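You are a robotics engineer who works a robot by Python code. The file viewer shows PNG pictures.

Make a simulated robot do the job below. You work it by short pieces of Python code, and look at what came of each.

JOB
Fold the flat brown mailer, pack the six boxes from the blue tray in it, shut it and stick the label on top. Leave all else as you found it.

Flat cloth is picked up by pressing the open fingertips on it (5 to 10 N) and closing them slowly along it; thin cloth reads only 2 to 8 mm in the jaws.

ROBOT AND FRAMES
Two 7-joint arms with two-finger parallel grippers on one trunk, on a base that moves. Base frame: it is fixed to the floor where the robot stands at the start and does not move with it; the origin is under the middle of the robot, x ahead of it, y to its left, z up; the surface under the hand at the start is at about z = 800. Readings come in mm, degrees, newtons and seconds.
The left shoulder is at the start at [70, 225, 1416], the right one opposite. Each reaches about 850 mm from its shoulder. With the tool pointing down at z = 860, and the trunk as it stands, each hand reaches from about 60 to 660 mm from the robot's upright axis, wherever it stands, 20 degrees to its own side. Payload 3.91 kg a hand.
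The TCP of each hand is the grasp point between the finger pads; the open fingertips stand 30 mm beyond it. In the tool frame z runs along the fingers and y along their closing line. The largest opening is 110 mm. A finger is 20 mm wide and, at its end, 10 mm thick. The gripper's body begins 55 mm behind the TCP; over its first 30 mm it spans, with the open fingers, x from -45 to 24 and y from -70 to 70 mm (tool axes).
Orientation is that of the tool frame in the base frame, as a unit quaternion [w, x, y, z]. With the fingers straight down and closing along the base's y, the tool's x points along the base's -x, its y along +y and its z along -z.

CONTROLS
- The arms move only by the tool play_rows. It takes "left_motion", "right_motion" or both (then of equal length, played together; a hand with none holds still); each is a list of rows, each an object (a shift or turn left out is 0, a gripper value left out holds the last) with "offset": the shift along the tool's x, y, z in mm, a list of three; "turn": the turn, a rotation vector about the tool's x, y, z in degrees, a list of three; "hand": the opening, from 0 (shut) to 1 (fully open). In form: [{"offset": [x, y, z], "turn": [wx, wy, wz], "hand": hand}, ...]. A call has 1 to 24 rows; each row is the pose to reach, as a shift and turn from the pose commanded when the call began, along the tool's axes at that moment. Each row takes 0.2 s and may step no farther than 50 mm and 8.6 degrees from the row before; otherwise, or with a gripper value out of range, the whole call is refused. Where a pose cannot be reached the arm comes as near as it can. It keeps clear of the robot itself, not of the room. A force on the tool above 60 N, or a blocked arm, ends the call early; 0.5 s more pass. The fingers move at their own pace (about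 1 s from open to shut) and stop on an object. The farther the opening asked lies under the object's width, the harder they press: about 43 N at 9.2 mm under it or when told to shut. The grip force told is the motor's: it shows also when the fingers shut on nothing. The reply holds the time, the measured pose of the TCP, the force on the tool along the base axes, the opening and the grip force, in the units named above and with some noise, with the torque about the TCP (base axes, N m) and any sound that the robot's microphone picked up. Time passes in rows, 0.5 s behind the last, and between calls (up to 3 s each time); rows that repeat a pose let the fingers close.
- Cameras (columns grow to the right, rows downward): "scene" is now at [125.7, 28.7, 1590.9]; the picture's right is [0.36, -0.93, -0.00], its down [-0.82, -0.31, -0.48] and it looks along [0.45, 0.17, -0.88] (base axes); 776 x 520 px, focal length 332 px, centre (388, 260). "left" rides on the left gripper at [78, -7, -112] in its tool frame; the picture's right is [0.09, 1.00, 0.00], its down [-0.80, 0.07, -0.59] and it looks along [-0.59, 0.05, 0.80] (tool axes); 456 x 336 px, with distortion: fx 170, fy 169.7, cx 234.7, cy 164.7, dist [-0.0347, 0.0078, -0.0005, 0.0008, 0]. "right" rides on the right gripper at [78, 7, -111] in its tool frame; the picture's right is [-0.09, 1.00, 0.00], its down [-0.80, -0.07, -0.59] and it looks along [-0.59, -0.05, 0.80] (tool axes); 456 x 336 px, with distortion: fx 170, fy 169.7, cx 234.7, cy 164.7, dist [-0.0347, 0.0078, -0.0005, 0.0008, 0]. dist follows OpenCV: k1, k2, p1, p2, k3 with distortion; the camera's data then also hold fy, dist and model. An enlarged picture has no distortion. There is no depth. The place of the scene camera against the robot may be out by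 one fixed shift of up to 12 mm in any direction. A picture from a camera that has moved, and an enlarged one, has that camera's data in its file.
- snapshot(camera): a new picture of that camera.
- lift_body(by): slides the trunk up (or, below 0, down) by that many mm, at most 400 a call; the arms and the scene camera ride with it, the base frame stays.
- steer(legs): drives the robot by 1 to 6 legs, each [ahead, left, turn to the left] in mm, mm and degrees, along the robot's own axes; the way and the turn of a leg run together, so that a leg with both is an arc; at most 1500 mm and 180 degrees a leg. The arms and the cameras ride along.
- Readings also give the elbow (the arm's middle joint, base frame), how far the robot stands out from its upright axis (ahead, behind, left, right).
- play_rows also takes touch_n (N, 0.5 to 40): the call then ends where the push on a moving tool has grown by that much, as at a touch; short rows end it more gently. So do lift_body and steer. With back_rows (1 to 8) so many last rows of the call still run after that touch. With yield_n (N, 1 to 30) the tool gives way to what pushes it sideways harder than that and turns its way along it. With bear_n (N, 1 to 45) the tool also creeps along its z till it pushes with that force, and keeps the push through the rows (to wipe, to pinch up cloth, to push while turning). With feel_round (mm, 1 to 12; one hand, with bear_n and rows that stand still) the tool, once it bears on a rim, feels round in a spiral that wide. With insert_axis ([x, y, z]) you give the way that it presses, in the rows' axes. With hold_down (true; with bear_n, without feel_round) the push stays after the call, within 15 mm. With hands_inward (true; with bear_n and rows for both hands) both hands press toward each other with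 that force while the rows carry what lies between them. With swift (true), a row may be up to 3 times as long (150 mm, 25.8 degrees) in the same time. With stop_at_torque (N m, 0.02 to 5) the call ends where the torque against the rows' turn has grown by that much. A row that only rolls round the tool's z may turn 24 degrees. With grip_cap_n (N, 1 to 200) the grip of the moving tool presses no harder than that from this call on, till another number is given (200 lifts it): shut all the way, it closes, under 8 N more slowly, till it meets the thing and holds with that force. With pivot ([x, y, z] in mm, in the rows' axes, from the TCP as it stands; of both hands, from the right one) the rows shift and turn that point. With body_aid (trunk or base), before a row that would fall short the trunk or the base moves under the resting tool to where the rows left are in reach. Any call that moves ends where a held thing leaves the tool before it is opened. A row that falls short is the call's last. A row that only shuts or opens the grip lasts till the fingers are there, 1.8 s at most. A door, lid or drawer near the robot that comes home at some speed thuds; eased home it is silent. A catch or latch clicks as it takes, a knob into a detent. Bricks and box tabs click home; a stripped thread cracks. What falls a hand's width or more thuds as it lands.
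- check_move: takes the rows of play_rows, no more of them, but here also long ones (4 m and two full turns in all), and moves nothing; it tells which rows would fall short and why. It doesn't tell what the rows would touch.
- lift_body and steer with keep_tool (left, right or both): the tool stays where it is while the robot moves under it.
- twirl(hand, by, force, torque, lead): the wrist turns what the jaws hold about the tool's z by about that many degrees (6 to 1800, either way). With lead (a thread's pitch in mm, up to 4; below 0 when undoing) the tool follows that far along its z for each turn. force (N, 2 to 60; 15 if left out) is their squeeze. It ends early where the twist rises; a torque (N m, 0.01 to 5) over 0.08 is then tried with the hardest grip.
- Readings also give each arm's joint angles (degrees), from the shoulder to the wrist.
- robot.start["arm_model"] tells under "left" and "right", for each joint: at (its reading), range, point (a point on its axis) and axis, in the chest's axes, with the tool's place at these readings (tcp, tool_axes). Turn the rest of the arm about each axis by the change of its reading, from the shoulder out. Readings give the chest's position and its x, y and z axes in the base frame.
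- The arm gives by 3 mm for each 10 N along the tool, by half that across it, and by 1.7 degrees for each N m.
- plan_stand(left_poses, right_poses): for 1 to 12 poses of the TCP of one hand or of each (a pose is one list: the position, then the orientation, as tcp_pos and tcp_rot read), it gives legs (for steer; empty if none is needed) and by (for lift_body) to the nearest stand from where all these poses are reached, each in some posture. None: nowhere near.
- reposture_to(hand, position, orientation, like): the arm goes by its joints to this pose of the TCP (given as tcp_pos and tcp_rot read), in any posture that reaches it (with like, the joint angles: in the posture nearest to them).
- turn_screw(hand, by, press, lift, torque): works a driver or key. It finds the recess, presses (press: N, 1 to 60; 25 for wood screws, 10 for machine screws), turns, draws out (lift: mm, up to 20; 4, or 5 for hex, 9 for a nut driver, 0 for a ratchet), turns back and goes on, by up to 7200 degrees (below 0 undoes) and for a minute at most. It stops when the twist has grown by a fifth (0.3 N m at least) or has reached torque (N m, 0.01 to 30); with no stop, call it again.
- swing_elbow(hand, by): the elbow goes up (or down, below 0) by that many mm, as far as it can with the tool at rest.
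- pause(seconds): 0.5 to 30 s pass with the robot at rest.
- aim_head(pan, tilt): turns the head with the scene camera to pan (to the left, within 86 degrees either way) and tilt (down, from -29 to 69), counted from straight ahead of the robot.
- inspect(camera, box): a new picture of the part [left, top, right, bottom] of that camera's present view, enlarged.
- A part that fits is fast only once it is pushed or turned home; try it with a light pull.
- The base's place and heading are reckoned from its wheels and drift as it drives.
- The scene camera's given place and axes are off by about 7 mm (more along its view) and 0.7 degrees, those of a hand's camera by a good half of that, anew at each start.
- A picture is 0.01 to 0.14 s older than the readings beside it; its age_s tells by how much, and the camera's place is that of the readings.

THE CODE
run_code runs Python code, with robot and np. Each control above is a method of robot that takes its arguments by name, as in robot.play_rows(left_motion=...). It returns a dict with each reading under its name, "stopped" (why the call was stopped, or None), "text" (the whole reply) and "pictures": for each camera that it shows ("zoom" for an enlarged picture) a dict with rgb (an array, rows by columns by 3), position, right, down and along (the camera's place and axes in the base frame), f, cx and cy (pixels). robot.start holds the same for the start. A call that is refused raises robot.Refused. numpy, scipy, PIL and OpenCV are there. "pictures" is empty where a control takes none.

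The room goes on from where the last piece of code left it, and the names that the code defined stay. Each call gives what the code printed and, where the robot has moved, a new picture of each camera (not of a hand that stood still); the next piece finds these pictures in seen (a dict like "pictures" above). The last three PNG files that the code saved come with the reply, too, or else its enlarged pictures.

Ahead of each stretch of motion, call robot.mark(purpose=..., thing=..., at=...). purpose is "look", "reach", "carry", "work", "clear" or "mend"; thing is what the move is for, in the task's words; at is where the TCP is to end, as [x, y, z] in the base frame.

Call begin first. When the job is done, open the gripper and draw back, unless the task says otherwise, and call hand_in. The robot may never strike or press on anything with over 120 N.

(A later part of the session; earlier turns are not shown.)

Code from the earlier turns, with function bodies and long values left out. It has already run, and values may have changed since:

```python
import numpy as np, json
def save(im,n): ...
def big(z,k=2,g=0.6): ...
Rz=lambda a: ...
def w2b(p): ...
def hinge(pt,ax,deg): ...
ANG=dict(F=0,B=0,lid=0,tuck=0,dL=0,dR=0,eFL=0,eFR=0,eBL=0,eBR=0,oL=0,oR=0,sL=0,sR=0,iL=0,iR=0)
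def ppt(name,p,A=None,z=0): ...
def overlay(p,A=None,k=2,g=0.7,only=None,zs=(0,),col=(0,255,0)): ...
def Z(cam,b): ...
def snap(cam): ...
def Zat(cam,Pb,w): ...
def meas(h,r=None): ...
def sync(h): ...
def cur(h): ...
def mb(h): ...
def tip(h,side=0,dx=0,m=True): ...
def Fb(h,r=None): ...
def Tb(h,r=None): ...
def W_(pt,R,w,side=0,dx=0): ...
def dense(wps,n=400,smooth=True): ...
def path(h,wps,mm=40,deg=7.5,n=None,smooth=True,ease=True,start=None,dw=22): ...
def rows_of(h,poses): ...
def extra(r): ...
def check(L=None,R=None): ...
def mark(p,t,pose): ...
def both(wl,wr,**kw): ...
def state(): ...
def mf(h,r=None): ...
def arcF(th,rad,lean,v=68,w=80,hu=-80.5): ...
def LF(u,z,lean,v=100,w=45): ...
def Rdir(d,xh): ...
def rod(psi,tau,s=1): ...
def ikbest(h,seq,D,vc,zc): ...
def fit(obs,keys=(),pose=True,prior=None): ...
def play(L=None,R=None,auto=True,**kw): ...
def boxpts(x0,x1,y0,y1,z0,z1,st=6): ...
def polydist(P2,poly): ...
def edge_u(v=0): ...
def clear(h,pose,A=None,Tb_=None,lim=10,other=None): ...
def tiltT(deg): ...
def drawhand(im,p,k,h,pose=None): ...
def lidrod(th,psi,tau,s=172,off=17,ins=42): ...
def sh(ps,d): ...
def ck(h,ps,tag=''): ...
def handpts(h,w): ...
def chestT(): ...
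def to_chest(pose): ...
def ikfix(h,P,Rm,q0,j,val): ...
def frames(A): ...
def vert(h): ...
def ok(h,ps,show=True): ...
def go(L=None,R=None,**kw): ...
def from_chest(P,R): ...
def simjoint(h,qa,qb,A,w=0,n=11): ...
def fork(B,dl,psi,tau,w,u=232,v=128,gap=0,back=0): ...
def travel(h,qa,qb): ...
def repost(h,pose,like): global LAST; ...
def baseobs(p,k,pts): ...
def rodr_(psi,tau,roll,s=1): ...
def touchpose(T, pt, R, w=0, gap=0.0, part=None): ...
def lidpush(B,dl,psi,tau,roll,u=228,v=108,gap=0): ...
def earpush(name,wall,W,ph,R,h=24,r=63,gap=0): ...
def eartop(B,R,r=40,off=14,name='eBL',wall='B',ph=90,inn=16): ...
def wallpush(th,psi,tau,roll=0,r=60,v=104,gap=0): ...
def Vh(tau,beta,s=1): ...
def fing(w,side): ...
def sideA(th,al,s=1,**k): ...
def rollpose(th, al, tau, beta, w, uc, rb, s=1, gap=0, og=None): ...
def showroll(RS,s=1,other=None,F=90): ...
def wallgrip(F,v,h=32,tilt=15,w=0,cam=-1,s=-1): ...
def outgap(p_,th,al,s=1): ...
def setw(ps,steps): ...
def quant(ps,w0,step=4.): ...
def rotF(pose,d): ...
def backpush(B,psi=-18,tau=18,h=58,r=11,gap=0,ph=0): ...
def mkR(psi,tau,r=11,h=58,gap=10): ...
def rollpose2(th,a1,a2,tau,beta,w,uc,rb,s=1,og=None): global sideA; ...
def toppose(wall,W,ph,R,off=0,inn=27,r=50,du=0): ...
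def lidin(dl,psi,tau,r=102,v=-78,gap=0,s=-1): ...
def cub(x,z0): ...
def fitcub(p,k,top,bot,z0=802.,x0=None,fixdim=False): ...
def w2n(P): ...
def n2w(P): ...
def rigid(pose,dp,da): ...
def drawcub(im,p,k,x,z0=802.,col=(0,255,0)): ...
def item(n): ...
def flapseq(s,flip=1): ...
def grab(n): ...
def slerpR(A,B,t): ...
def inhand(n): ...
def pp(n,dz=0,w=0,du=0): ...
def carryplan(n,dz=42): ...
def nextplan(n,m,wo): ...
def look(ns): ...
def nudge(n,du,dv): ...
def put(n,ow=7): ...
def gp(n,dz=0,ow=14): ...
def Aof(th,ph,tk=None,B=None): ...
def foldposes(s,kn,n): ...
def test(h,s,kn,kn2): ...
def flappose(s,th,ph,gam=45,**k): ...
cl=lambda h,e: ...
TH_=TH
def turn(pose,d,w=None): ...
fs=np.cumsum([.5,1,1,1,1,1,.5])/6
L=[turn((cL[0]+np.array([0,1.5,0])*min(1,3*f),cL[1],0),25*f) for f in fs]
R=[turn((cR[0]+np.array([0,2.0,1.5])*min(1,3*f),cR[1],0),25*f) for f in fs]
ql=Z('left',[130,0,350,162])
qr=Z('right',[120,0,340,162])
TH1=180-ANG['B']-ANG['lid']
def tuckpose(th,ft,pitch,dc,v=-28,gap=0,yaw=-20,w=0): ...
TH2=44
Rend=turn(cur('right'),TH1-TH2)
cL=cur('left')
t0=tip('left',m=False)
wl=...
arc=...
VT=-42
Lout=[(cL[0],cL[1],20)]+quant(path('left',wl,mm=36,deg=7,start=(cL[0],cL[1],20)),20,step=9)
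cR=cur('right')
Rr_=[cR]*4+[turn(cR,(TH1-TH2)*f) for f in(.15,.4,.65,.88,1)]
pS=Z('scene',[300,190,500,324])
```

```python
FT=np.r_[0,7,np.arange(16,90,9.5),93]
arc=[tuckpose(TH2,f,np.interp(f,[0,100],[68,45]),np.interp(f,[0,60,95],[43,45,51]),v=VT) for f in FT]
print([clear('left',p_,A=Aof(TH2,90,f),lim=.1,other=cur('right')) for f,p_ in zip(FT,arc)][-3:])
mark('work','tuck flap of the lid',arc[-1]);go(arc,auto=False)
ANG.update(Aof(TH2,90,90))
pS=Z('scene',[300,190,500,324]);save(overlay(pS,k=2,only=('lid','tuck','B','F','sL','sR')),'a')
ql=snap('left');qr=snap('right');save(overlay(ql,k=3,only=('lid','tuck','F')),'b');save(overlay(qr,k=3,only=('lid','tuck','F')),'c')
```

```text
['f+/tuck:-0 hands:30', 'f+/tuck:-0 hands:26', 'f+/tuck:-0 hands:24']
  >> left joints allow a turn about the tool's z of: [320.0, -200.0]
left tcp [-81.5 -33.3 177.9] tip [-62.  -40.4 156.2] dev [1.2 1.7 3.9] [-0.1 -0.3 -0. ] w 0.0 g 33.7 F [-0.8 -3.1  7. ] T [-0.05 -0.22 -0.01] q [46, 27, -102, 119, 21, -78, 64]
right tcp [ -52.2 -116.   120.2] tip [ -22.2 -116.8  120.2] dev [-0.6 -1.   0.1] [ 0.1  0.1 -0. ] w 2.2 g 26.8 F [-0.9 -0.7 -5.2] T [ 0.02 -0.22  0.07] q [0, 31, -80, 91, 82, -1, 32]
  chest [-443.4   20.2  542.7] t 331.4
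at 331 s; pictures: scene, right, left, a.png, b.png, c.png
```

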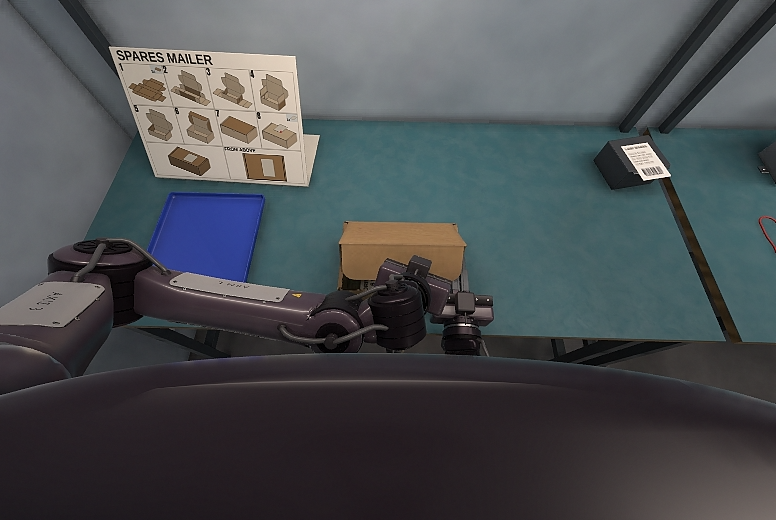

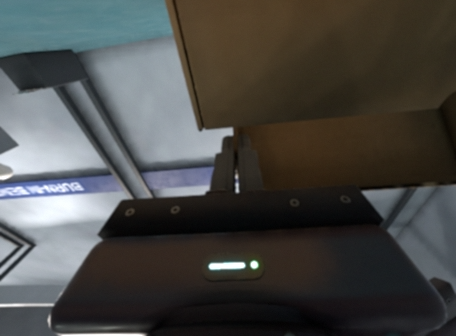

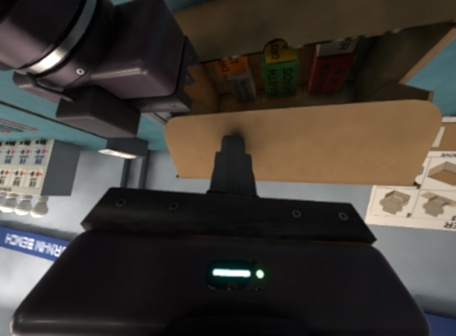

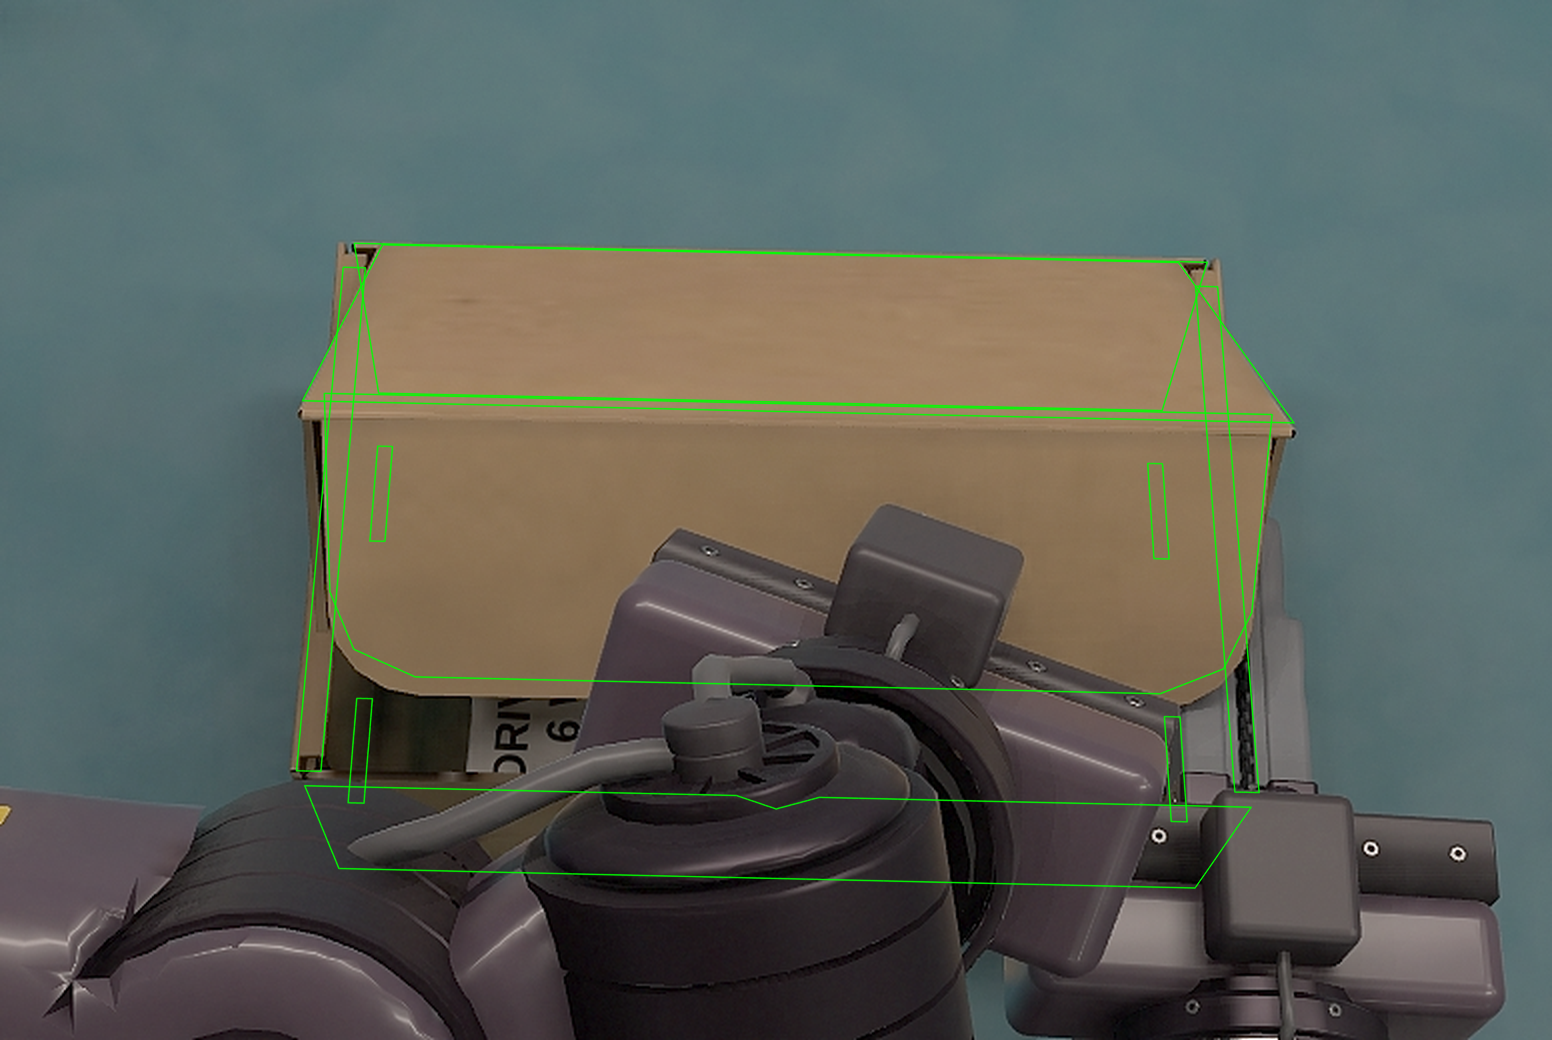

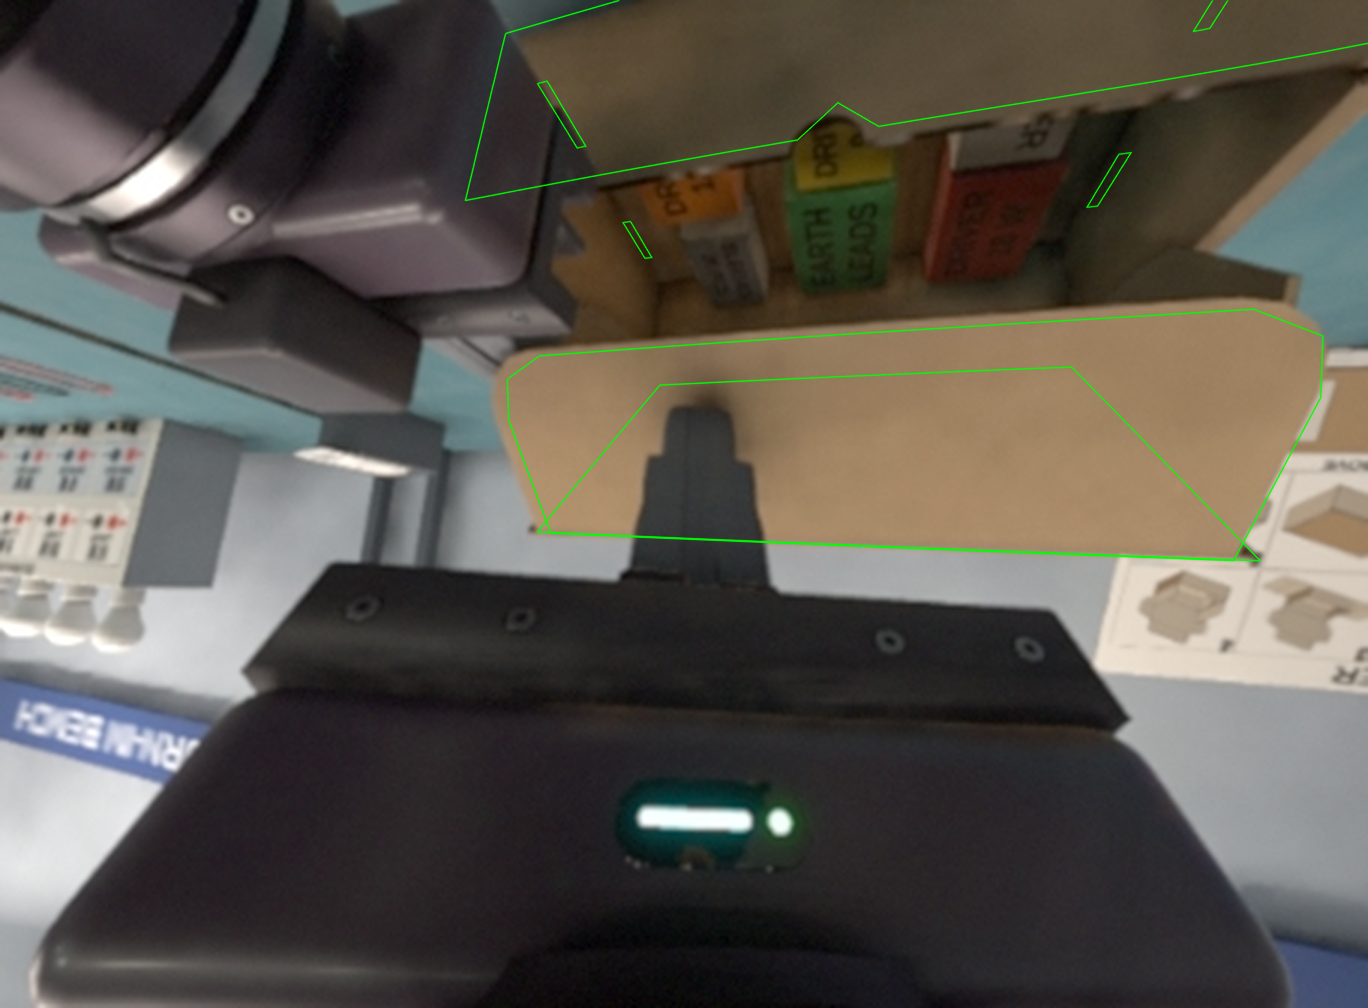

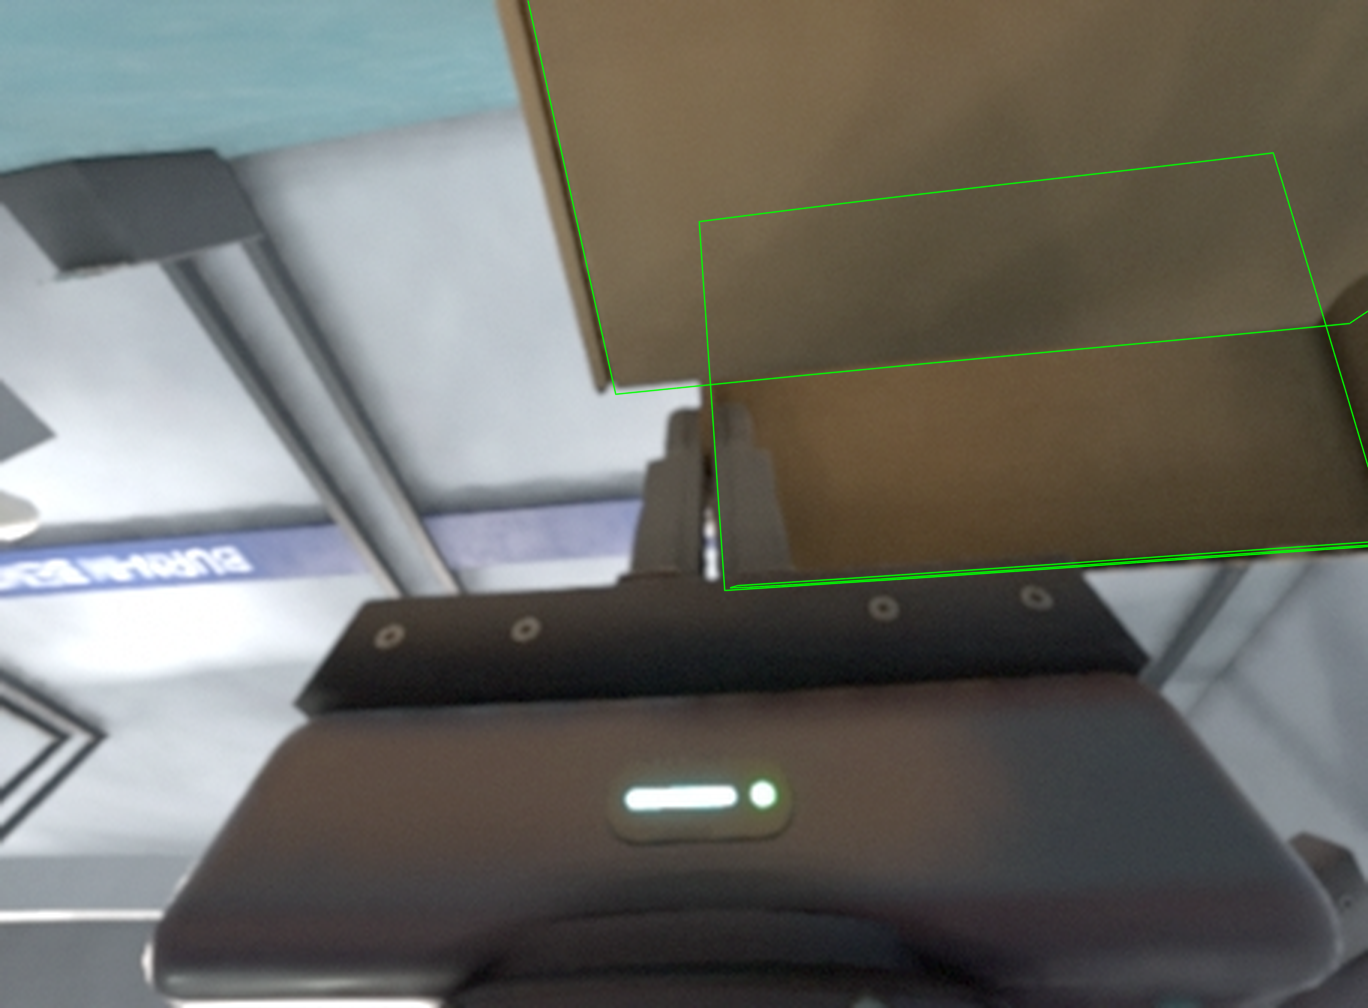

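```python
fit(baseobs(pS,2,[((301,413),'lid',(319.5,117.5,-1.5)),((1294,434),'lid',(319.5,-117.5,-1.5)),((352,247),'B',(160,125.7,-1.5)),((1207,264),'B',(160,-125.7,-1.5)),((415,695),'tuck',(392,92,-3))])+baseobs(ql,3,[((838,117),'F',(-149,0)),((533,528),'lid',(319.5,-117.5,-1.5)),((1254,561),'lid',(319.5,117.5,-1.5))]),keys=('lid','tuck','F'))
TH3=180-ANG['B']-ANG['lid'];HG=ppt('B',(160,0,-1.5))[0];print(TH3,ANG['tuck'],ppt('F',(-160,0,0)),HG)
def lidtop(th,r=135,v=-62,yaw=70,pitch=60,gap=0):
    T=frames(Aof(th,90))['lid'];R=Rz(yaw)@Vh(90,90-pitch);n=-T[:3,2];c=T[:3,:3]@np.array([160+r,v,-3.])+T[:3,3]
    cs=np.array([[x,y,0] for x in(-9,9) for y in(-9,9)],float);d=-((cs@R.T)@n).min()
    return W_(c+n*(d+gap),R,0)
cR=cur('right');t0=tip('right',m=False);Rc=cR[1];top=lidtop(TH3,gap=14)
wr=[W_(t0+[-20,-4,-6],Rc,13),W_(t0+[-52,-14,-9],slerpR(Rc,top[1],.08),13),W_(np.array([-88,-172,130.]),slerpR(Rc,top[1],.35),0),W_(np.array([-50,-160,192.]),slerpR(Rc,top[1],.72),0),W_(np.array([-8,-95,203.]),top[1],0),top]
Rout=[(cR[0],Rc,13)]+quant(path('right',wr,mm=36,deg=7.5,start=(cR[0],Rc,13)),13,step=12)
print(len(Rout),ok('right',Rout))
for i,p_ in enumerate(Rout):print(i,(p_[0]+30*p_[1][:,2]).round(0),round(p_[2]),clear('right',p_,lim=14,other=mb('left')+(0,)))
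```

```text
shift [-1.7 -0.5  0. ] {'lid': np.float64(51.6), 'tuck': np.float64(89.9), 'F': np.float64(92.7)} res [0.7, -0.7, 0.5, -0.4, 1.1, -0.8, 0.5, -0.2, 0.2, 0.1, -0.4, 0.0, 0.1, 0.8, 2.7, -0.7]
43.20350097385247 89.88258694750314 [[-76.28766721   0.          76.84112322]] [88.02623966  0.         76.72824423]
16 True
0 [ -20. -115.  120.] 13 f+/tuck:2 f+/dR:7 f-/dR:2 hands:28
1 [ -37. -119.  115.] 13 f+/tuck:8 f+/dR:4 f-/dR:6 hands:45
2 [ -69. -127.  112.] 13 hands:56
3 [ -78. -140.  112.] 13 hands:64
4 [ -83. -158.  118.] 13 hands:73
5 [ -87. -171.  126.] 13 hands:83
6 [ -88. -171.  136.] 0 hands:84
7 [ -82. -169.  151.] 0 hands:83
8 [ -72. -166.  168.] 0 hands:80
9 [ -60. -163.  183.] 0 hands:78
10 [ -50. -160.  192.] 0 hands:79
11 [ -38. -150.  197.] 0 hands:76
12 [ -26. -130.  201.] 0 hands:71
13 [ -13. -105.  203.] 0 f+/lid:11 f+/tuck:11 hands:66
14 [  1. -77. 196.] 0 hands:53
15 [  8. -62. 188.] 0 f+/lid:13 hands:47
at 331 s; pictures: scene
```

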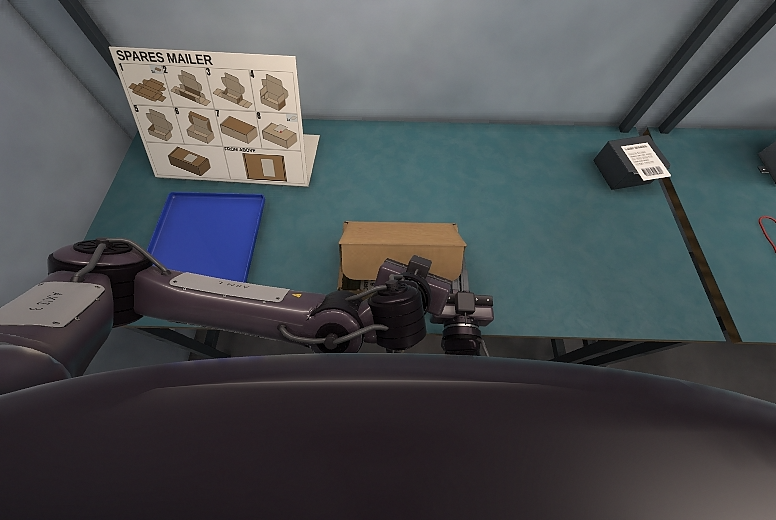

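```python
wr[3]=W_(np.array([-50,-162,198.]),slerpR(Rc,top[1],.72),0);wr[4]=W_(np.array([-6,-98,209.]),top[1],0)
Rout=[(cR[0],Rc,13)]+quant(path('right',wr,mm=36,deg=7.5,start=(cR[0],Rc,13)),13,step=12)
mark('reach','lid of the mailer',top);go(R=Rout,auto=False);sync('right')
pS=Z('scene',[300,190,500,324]);save(overlay(pS,k=2,only=('lid','tuck','B','F','sL','sR')),'a')
ql=snap('left');qr=snap('right');save(overlay(ql,k=3,only=('lid','tuck','F')),'b');save(overlay(qr,k=3,only=('lid','tuck','F')),'c')
```

```text
>> right joints allow a turn about the tool's z of: [110.0, -240.0]
left tcp [-82.4 -33.7 175.1] tip [-63.1 -40.7 153.3] dev [-1.5  0.8  1.1] [0.1 0.1 0. ] w 0.0 g 32.8 F [-2.9 -0.   3.7] T [ 0.04 -0.01  0.  ] q [45, 27, -102, 119, 21, -78, 64]
right tcp [  1.8 -75.3 215.5] tip [  7.  -61.3 189.5] dev [-0.7  0.7  1.1] [-0.2 -0.1  0.1] w 0.1 g 0.1 F [ 0.4 -0.1 -0.1] T [ 0.   -0.01  0.01] q [41, 50, -49, 113, -72, -17, 64]
  chest [-440.7   20.   543.7] t 336.2
at 336 s; pictures: scene, right, a.png, b.png, c.png
```

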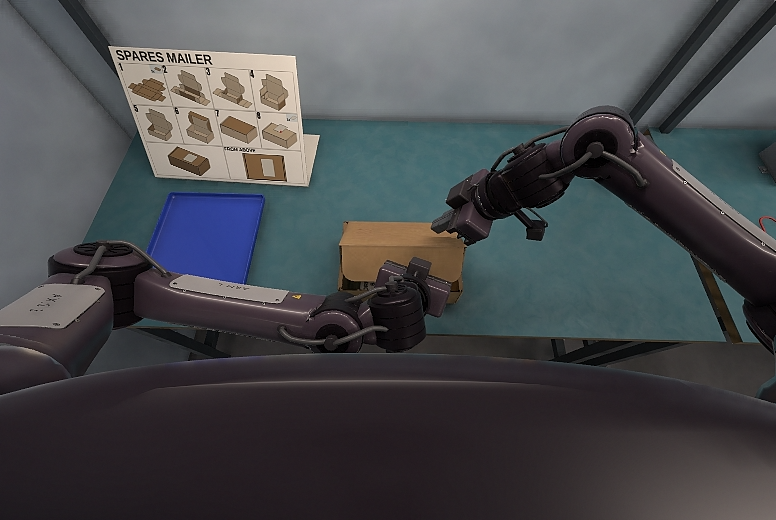

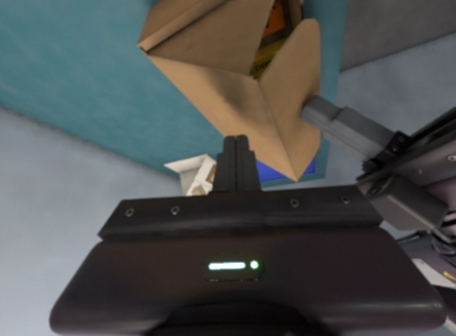

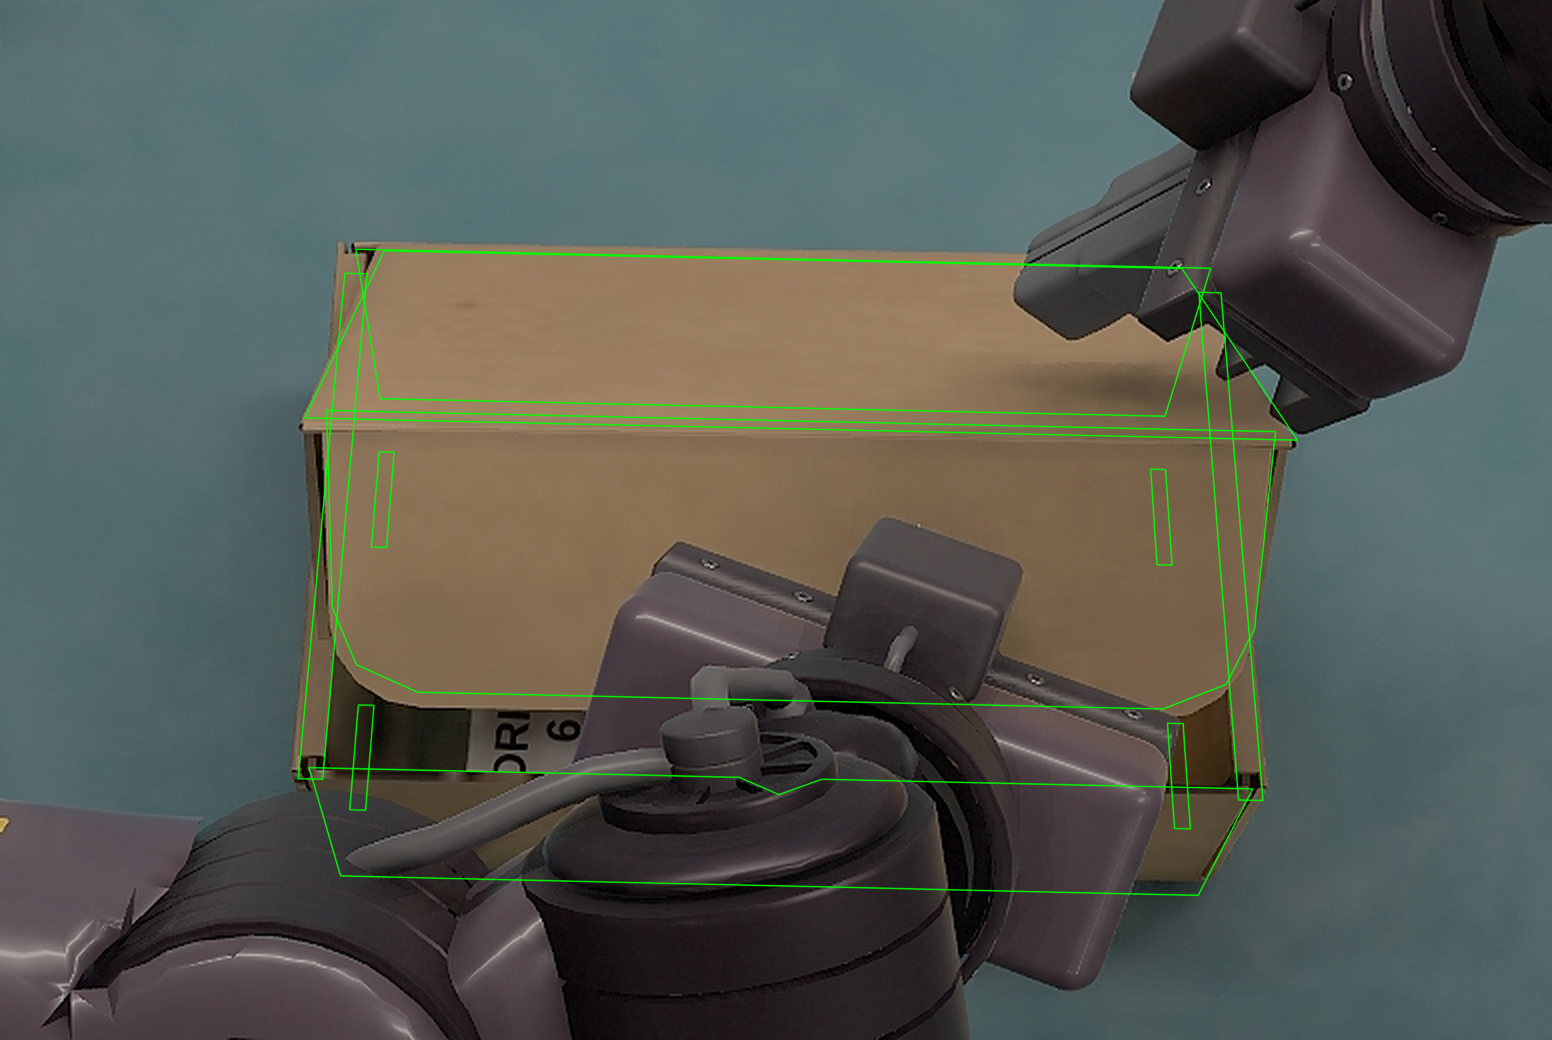

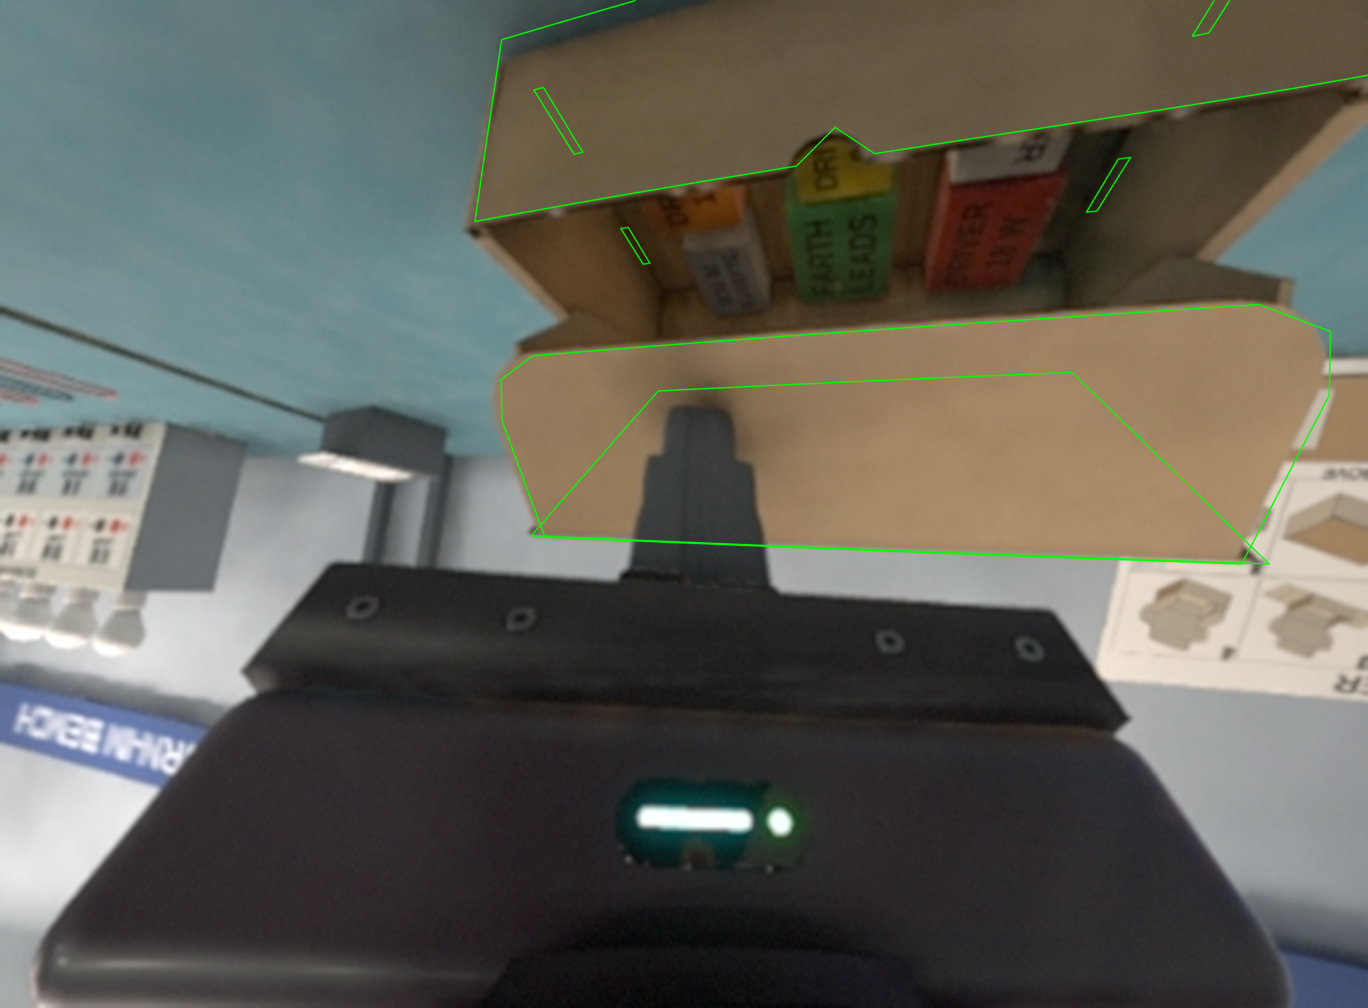

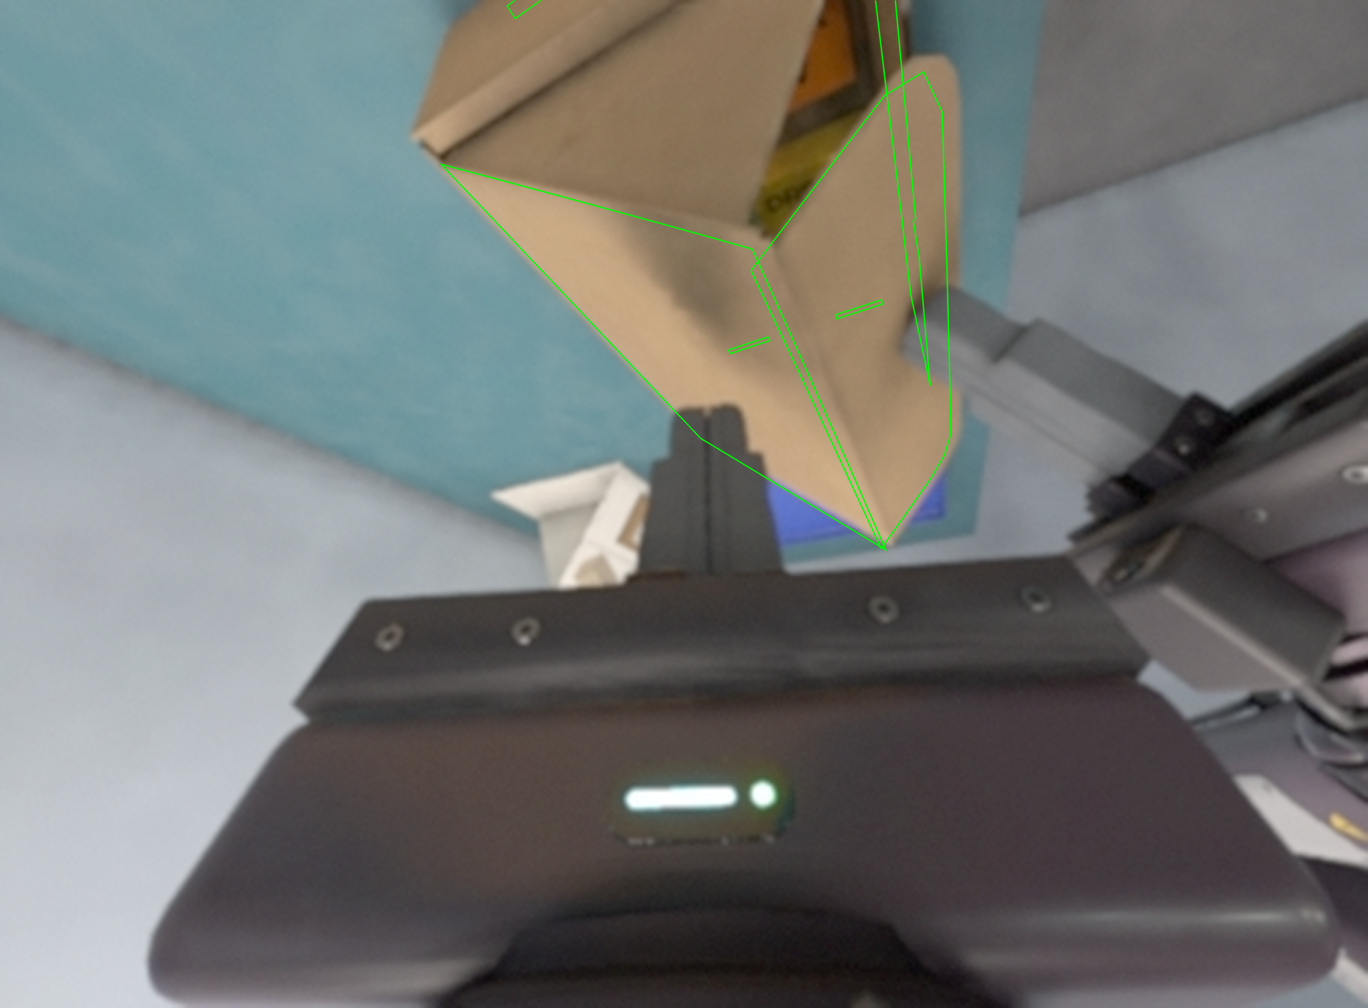

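```python
fit(baseobs(pS,2,[((1203,880),'base',(-83,-128.5,-3)),((352,246),'B',(160,125.7,-1.5)),((300,772),'F',(-160,125.7,-1.5)),((1259,789),'F',(-160,-125.7,-1.5)),((301,427),'lid',(319.5,117.5,-1.5)),((1293,445),'lid',(319.5,-117.5,-1.5)),((420,708),'tuck',(392,92,-3))])+baseobs(ql,3,[((503,66),'base',(-83,-128.5,-3)),((477,231),'F',(-160,-125.7,-1.5)),((533,531),'lid',(319.5,-117.5,-1.5)),((1253,566),'lid',(319.5,117.5,-1.5))])+baseobs(qr,3,[((765,236),'lid',(319.5,-117.5,-1.5)),((424,149),'B',(160,-125.7,-1.5))]),keys=('lid','tuck','F','B'))
TH3=180-ANG['B']-ANG['lid'];HG=ppt('B',(160,0,-1.5))[0];print(TH3,ANG['tuck'],ppt('F',(-160,0,0)),HG)
for th,ft in[(30,104),(28,105),(27,106),(24,106),(21,105)]:print(th,ft,ppt('tuck',(392,0,-3),Aof(th,90,ft)).round(1))
state()
T=np.linalg.inv(frames(ANG)['tuck']);print('left tip in tuck frame',(T[:3,:3]@tip('left')+T[:3,3]-[319.5,0,-3]).round(1),(T[:3,:3]@tip('left',m=False)+T[:3,3]-[319.5,0,-3]).round(1))
```

```text
shift [10.1 -0.2  0.2] {'lid': np.float64(45.3), 'tuck': np.float64(89.5), 'F': np.float64(86.8), 'B': np.float64(92.6)} res [1.1, -2.1, 1.2, -0.1, 2.8, -1.3, -1.3, -0.8, 1.2, -0.5, 1.2, -0.0, -0.3, -0.1, 1.7, -3.2, -0.5, -2.8, -1.3, 0.8, 4.9, -1.6, -2.0, 1.5, -1.6, -0.1]
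42.08364774070821 89.51304595914982 [[-84.44813862   0.          76.95896047]] [77.91944615  0.         76.9182991 ]
30 104 [[-81.6   0.   87.4]]
28 105 [[-80.7   0.   81.5]]
27 106 [[-79.5   0.   78.4]]
24 106 [[-79.4   0.   70.2]]
21 105 [[-80.1   0.   62.1]]
left tcp [-92.6 -33.2 175.1] tip [-73.3 -40.3 153.3] dev [-1.5  0.8  1.1] [0.1 0.1 0. ] w 0.0 g 32.8 F [-2.9  0.   3.7] T [ 0.04 -0.01  0.  ] q [45, 27, -102, 119, 21, -78, 64]
right tcp [ -8.5 -75.1 215.5] tip [ -3.3 -61.1 189.5] dev [0. 0. 0.] [0. 0. 0.] w 0.1 g 0.1 F [ 0.4 -0.1 -0.1] T [ 0.   -0.01  0.01] q [41, 50, -49, 113, -72, -17, 64]
  chest [-450.8   21.4  543.7] t 336.2
left tip in tuck frame [ 44.7 -40.3  -2. ] [ 44.5 -41.1  -0.2]
at 336 s; pictures: none, as the robot has not moved
```

```python
ths=np.r_[TH3,TH3-.3,TH3-1.5,38,35,32,29.5,28.5];fts=[92,95,98,101,103.5,105.5,106.5,107];gr=[8,2,-1,-2,-2,-2,-2,-2]
L=[tuckpose(th,ft,np.interp(i,[0,7],[46,40]),np.interp(i,[0,7],[45,49]),v=-40,gap=-3) for i,(th,ft) in enumerate(zip(ths,fts))]
R=[lidtop(th,gap=g) for th,g in zip(ths,gr)]
print([clear('left',l,A=Aof(th,90,ft),lim=12,other=r) for l,r,th,ft in zip(L,R,ths,fts)][-3:]);print((L[0][0]-cur('left')[0]).round(1))
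mark('work','lid and tuck flap',R[-1]);go(L,R,auto=False)
ANG.update(Aof(28.5,90,107))
pS=Z('scene',[300,190,500,324]);save(overlay(pS,k=2,only=('lid','tuck','B','F')),'a')
ql=snap('left');qr=snap('right');save(big(ql,3,.7),'b');save(overlay(qr,k=3,only=('lid','tuck','F')),'c')
```

```text
['f+/tuck:-1 f-/tuck:-0 hands:41', 'f+/tuck:-1 f-/tuck:-0 hands:42', 'f+/tuck:-1 f-/tuck:-0 hands:43']
[ 1.   1.2 -2.1]
  >> left joints allow a turn about the tool's z of: [240.0, -200.0] | right joints allow a turn about the tool's z of: [120.0, -240.0]
left tcp [-99.6 -30.2 127.3] tip [-78.1 -38.2 108. ] dev [-0.6  1.9  1.9] [-0.   0.1 -0.3] w 0.0 g 32.7 F [-3.6  0.   1.2] T [-0.01 -0.03  0.  ] q [61, 16, -130, 111, 40, -74, 74]
right tcp [-39.3 -77.6 175.5] tip [-34.4 -63.5 149.5] dev [ 2.4 -1.5  0.5] [ 0.   0.4 -0. ] w 0.1 g 0.0 F [ 0.6  0.6 -0.2] T [ 0.02  0.01 -0.02] q [35, 53, -52, 116, -64, -20, 61]
  chest [-450.8   21.2  543.2] t 338.8
at 339 s; pictures: scene, right, left, a.png, b.png, c.png
```

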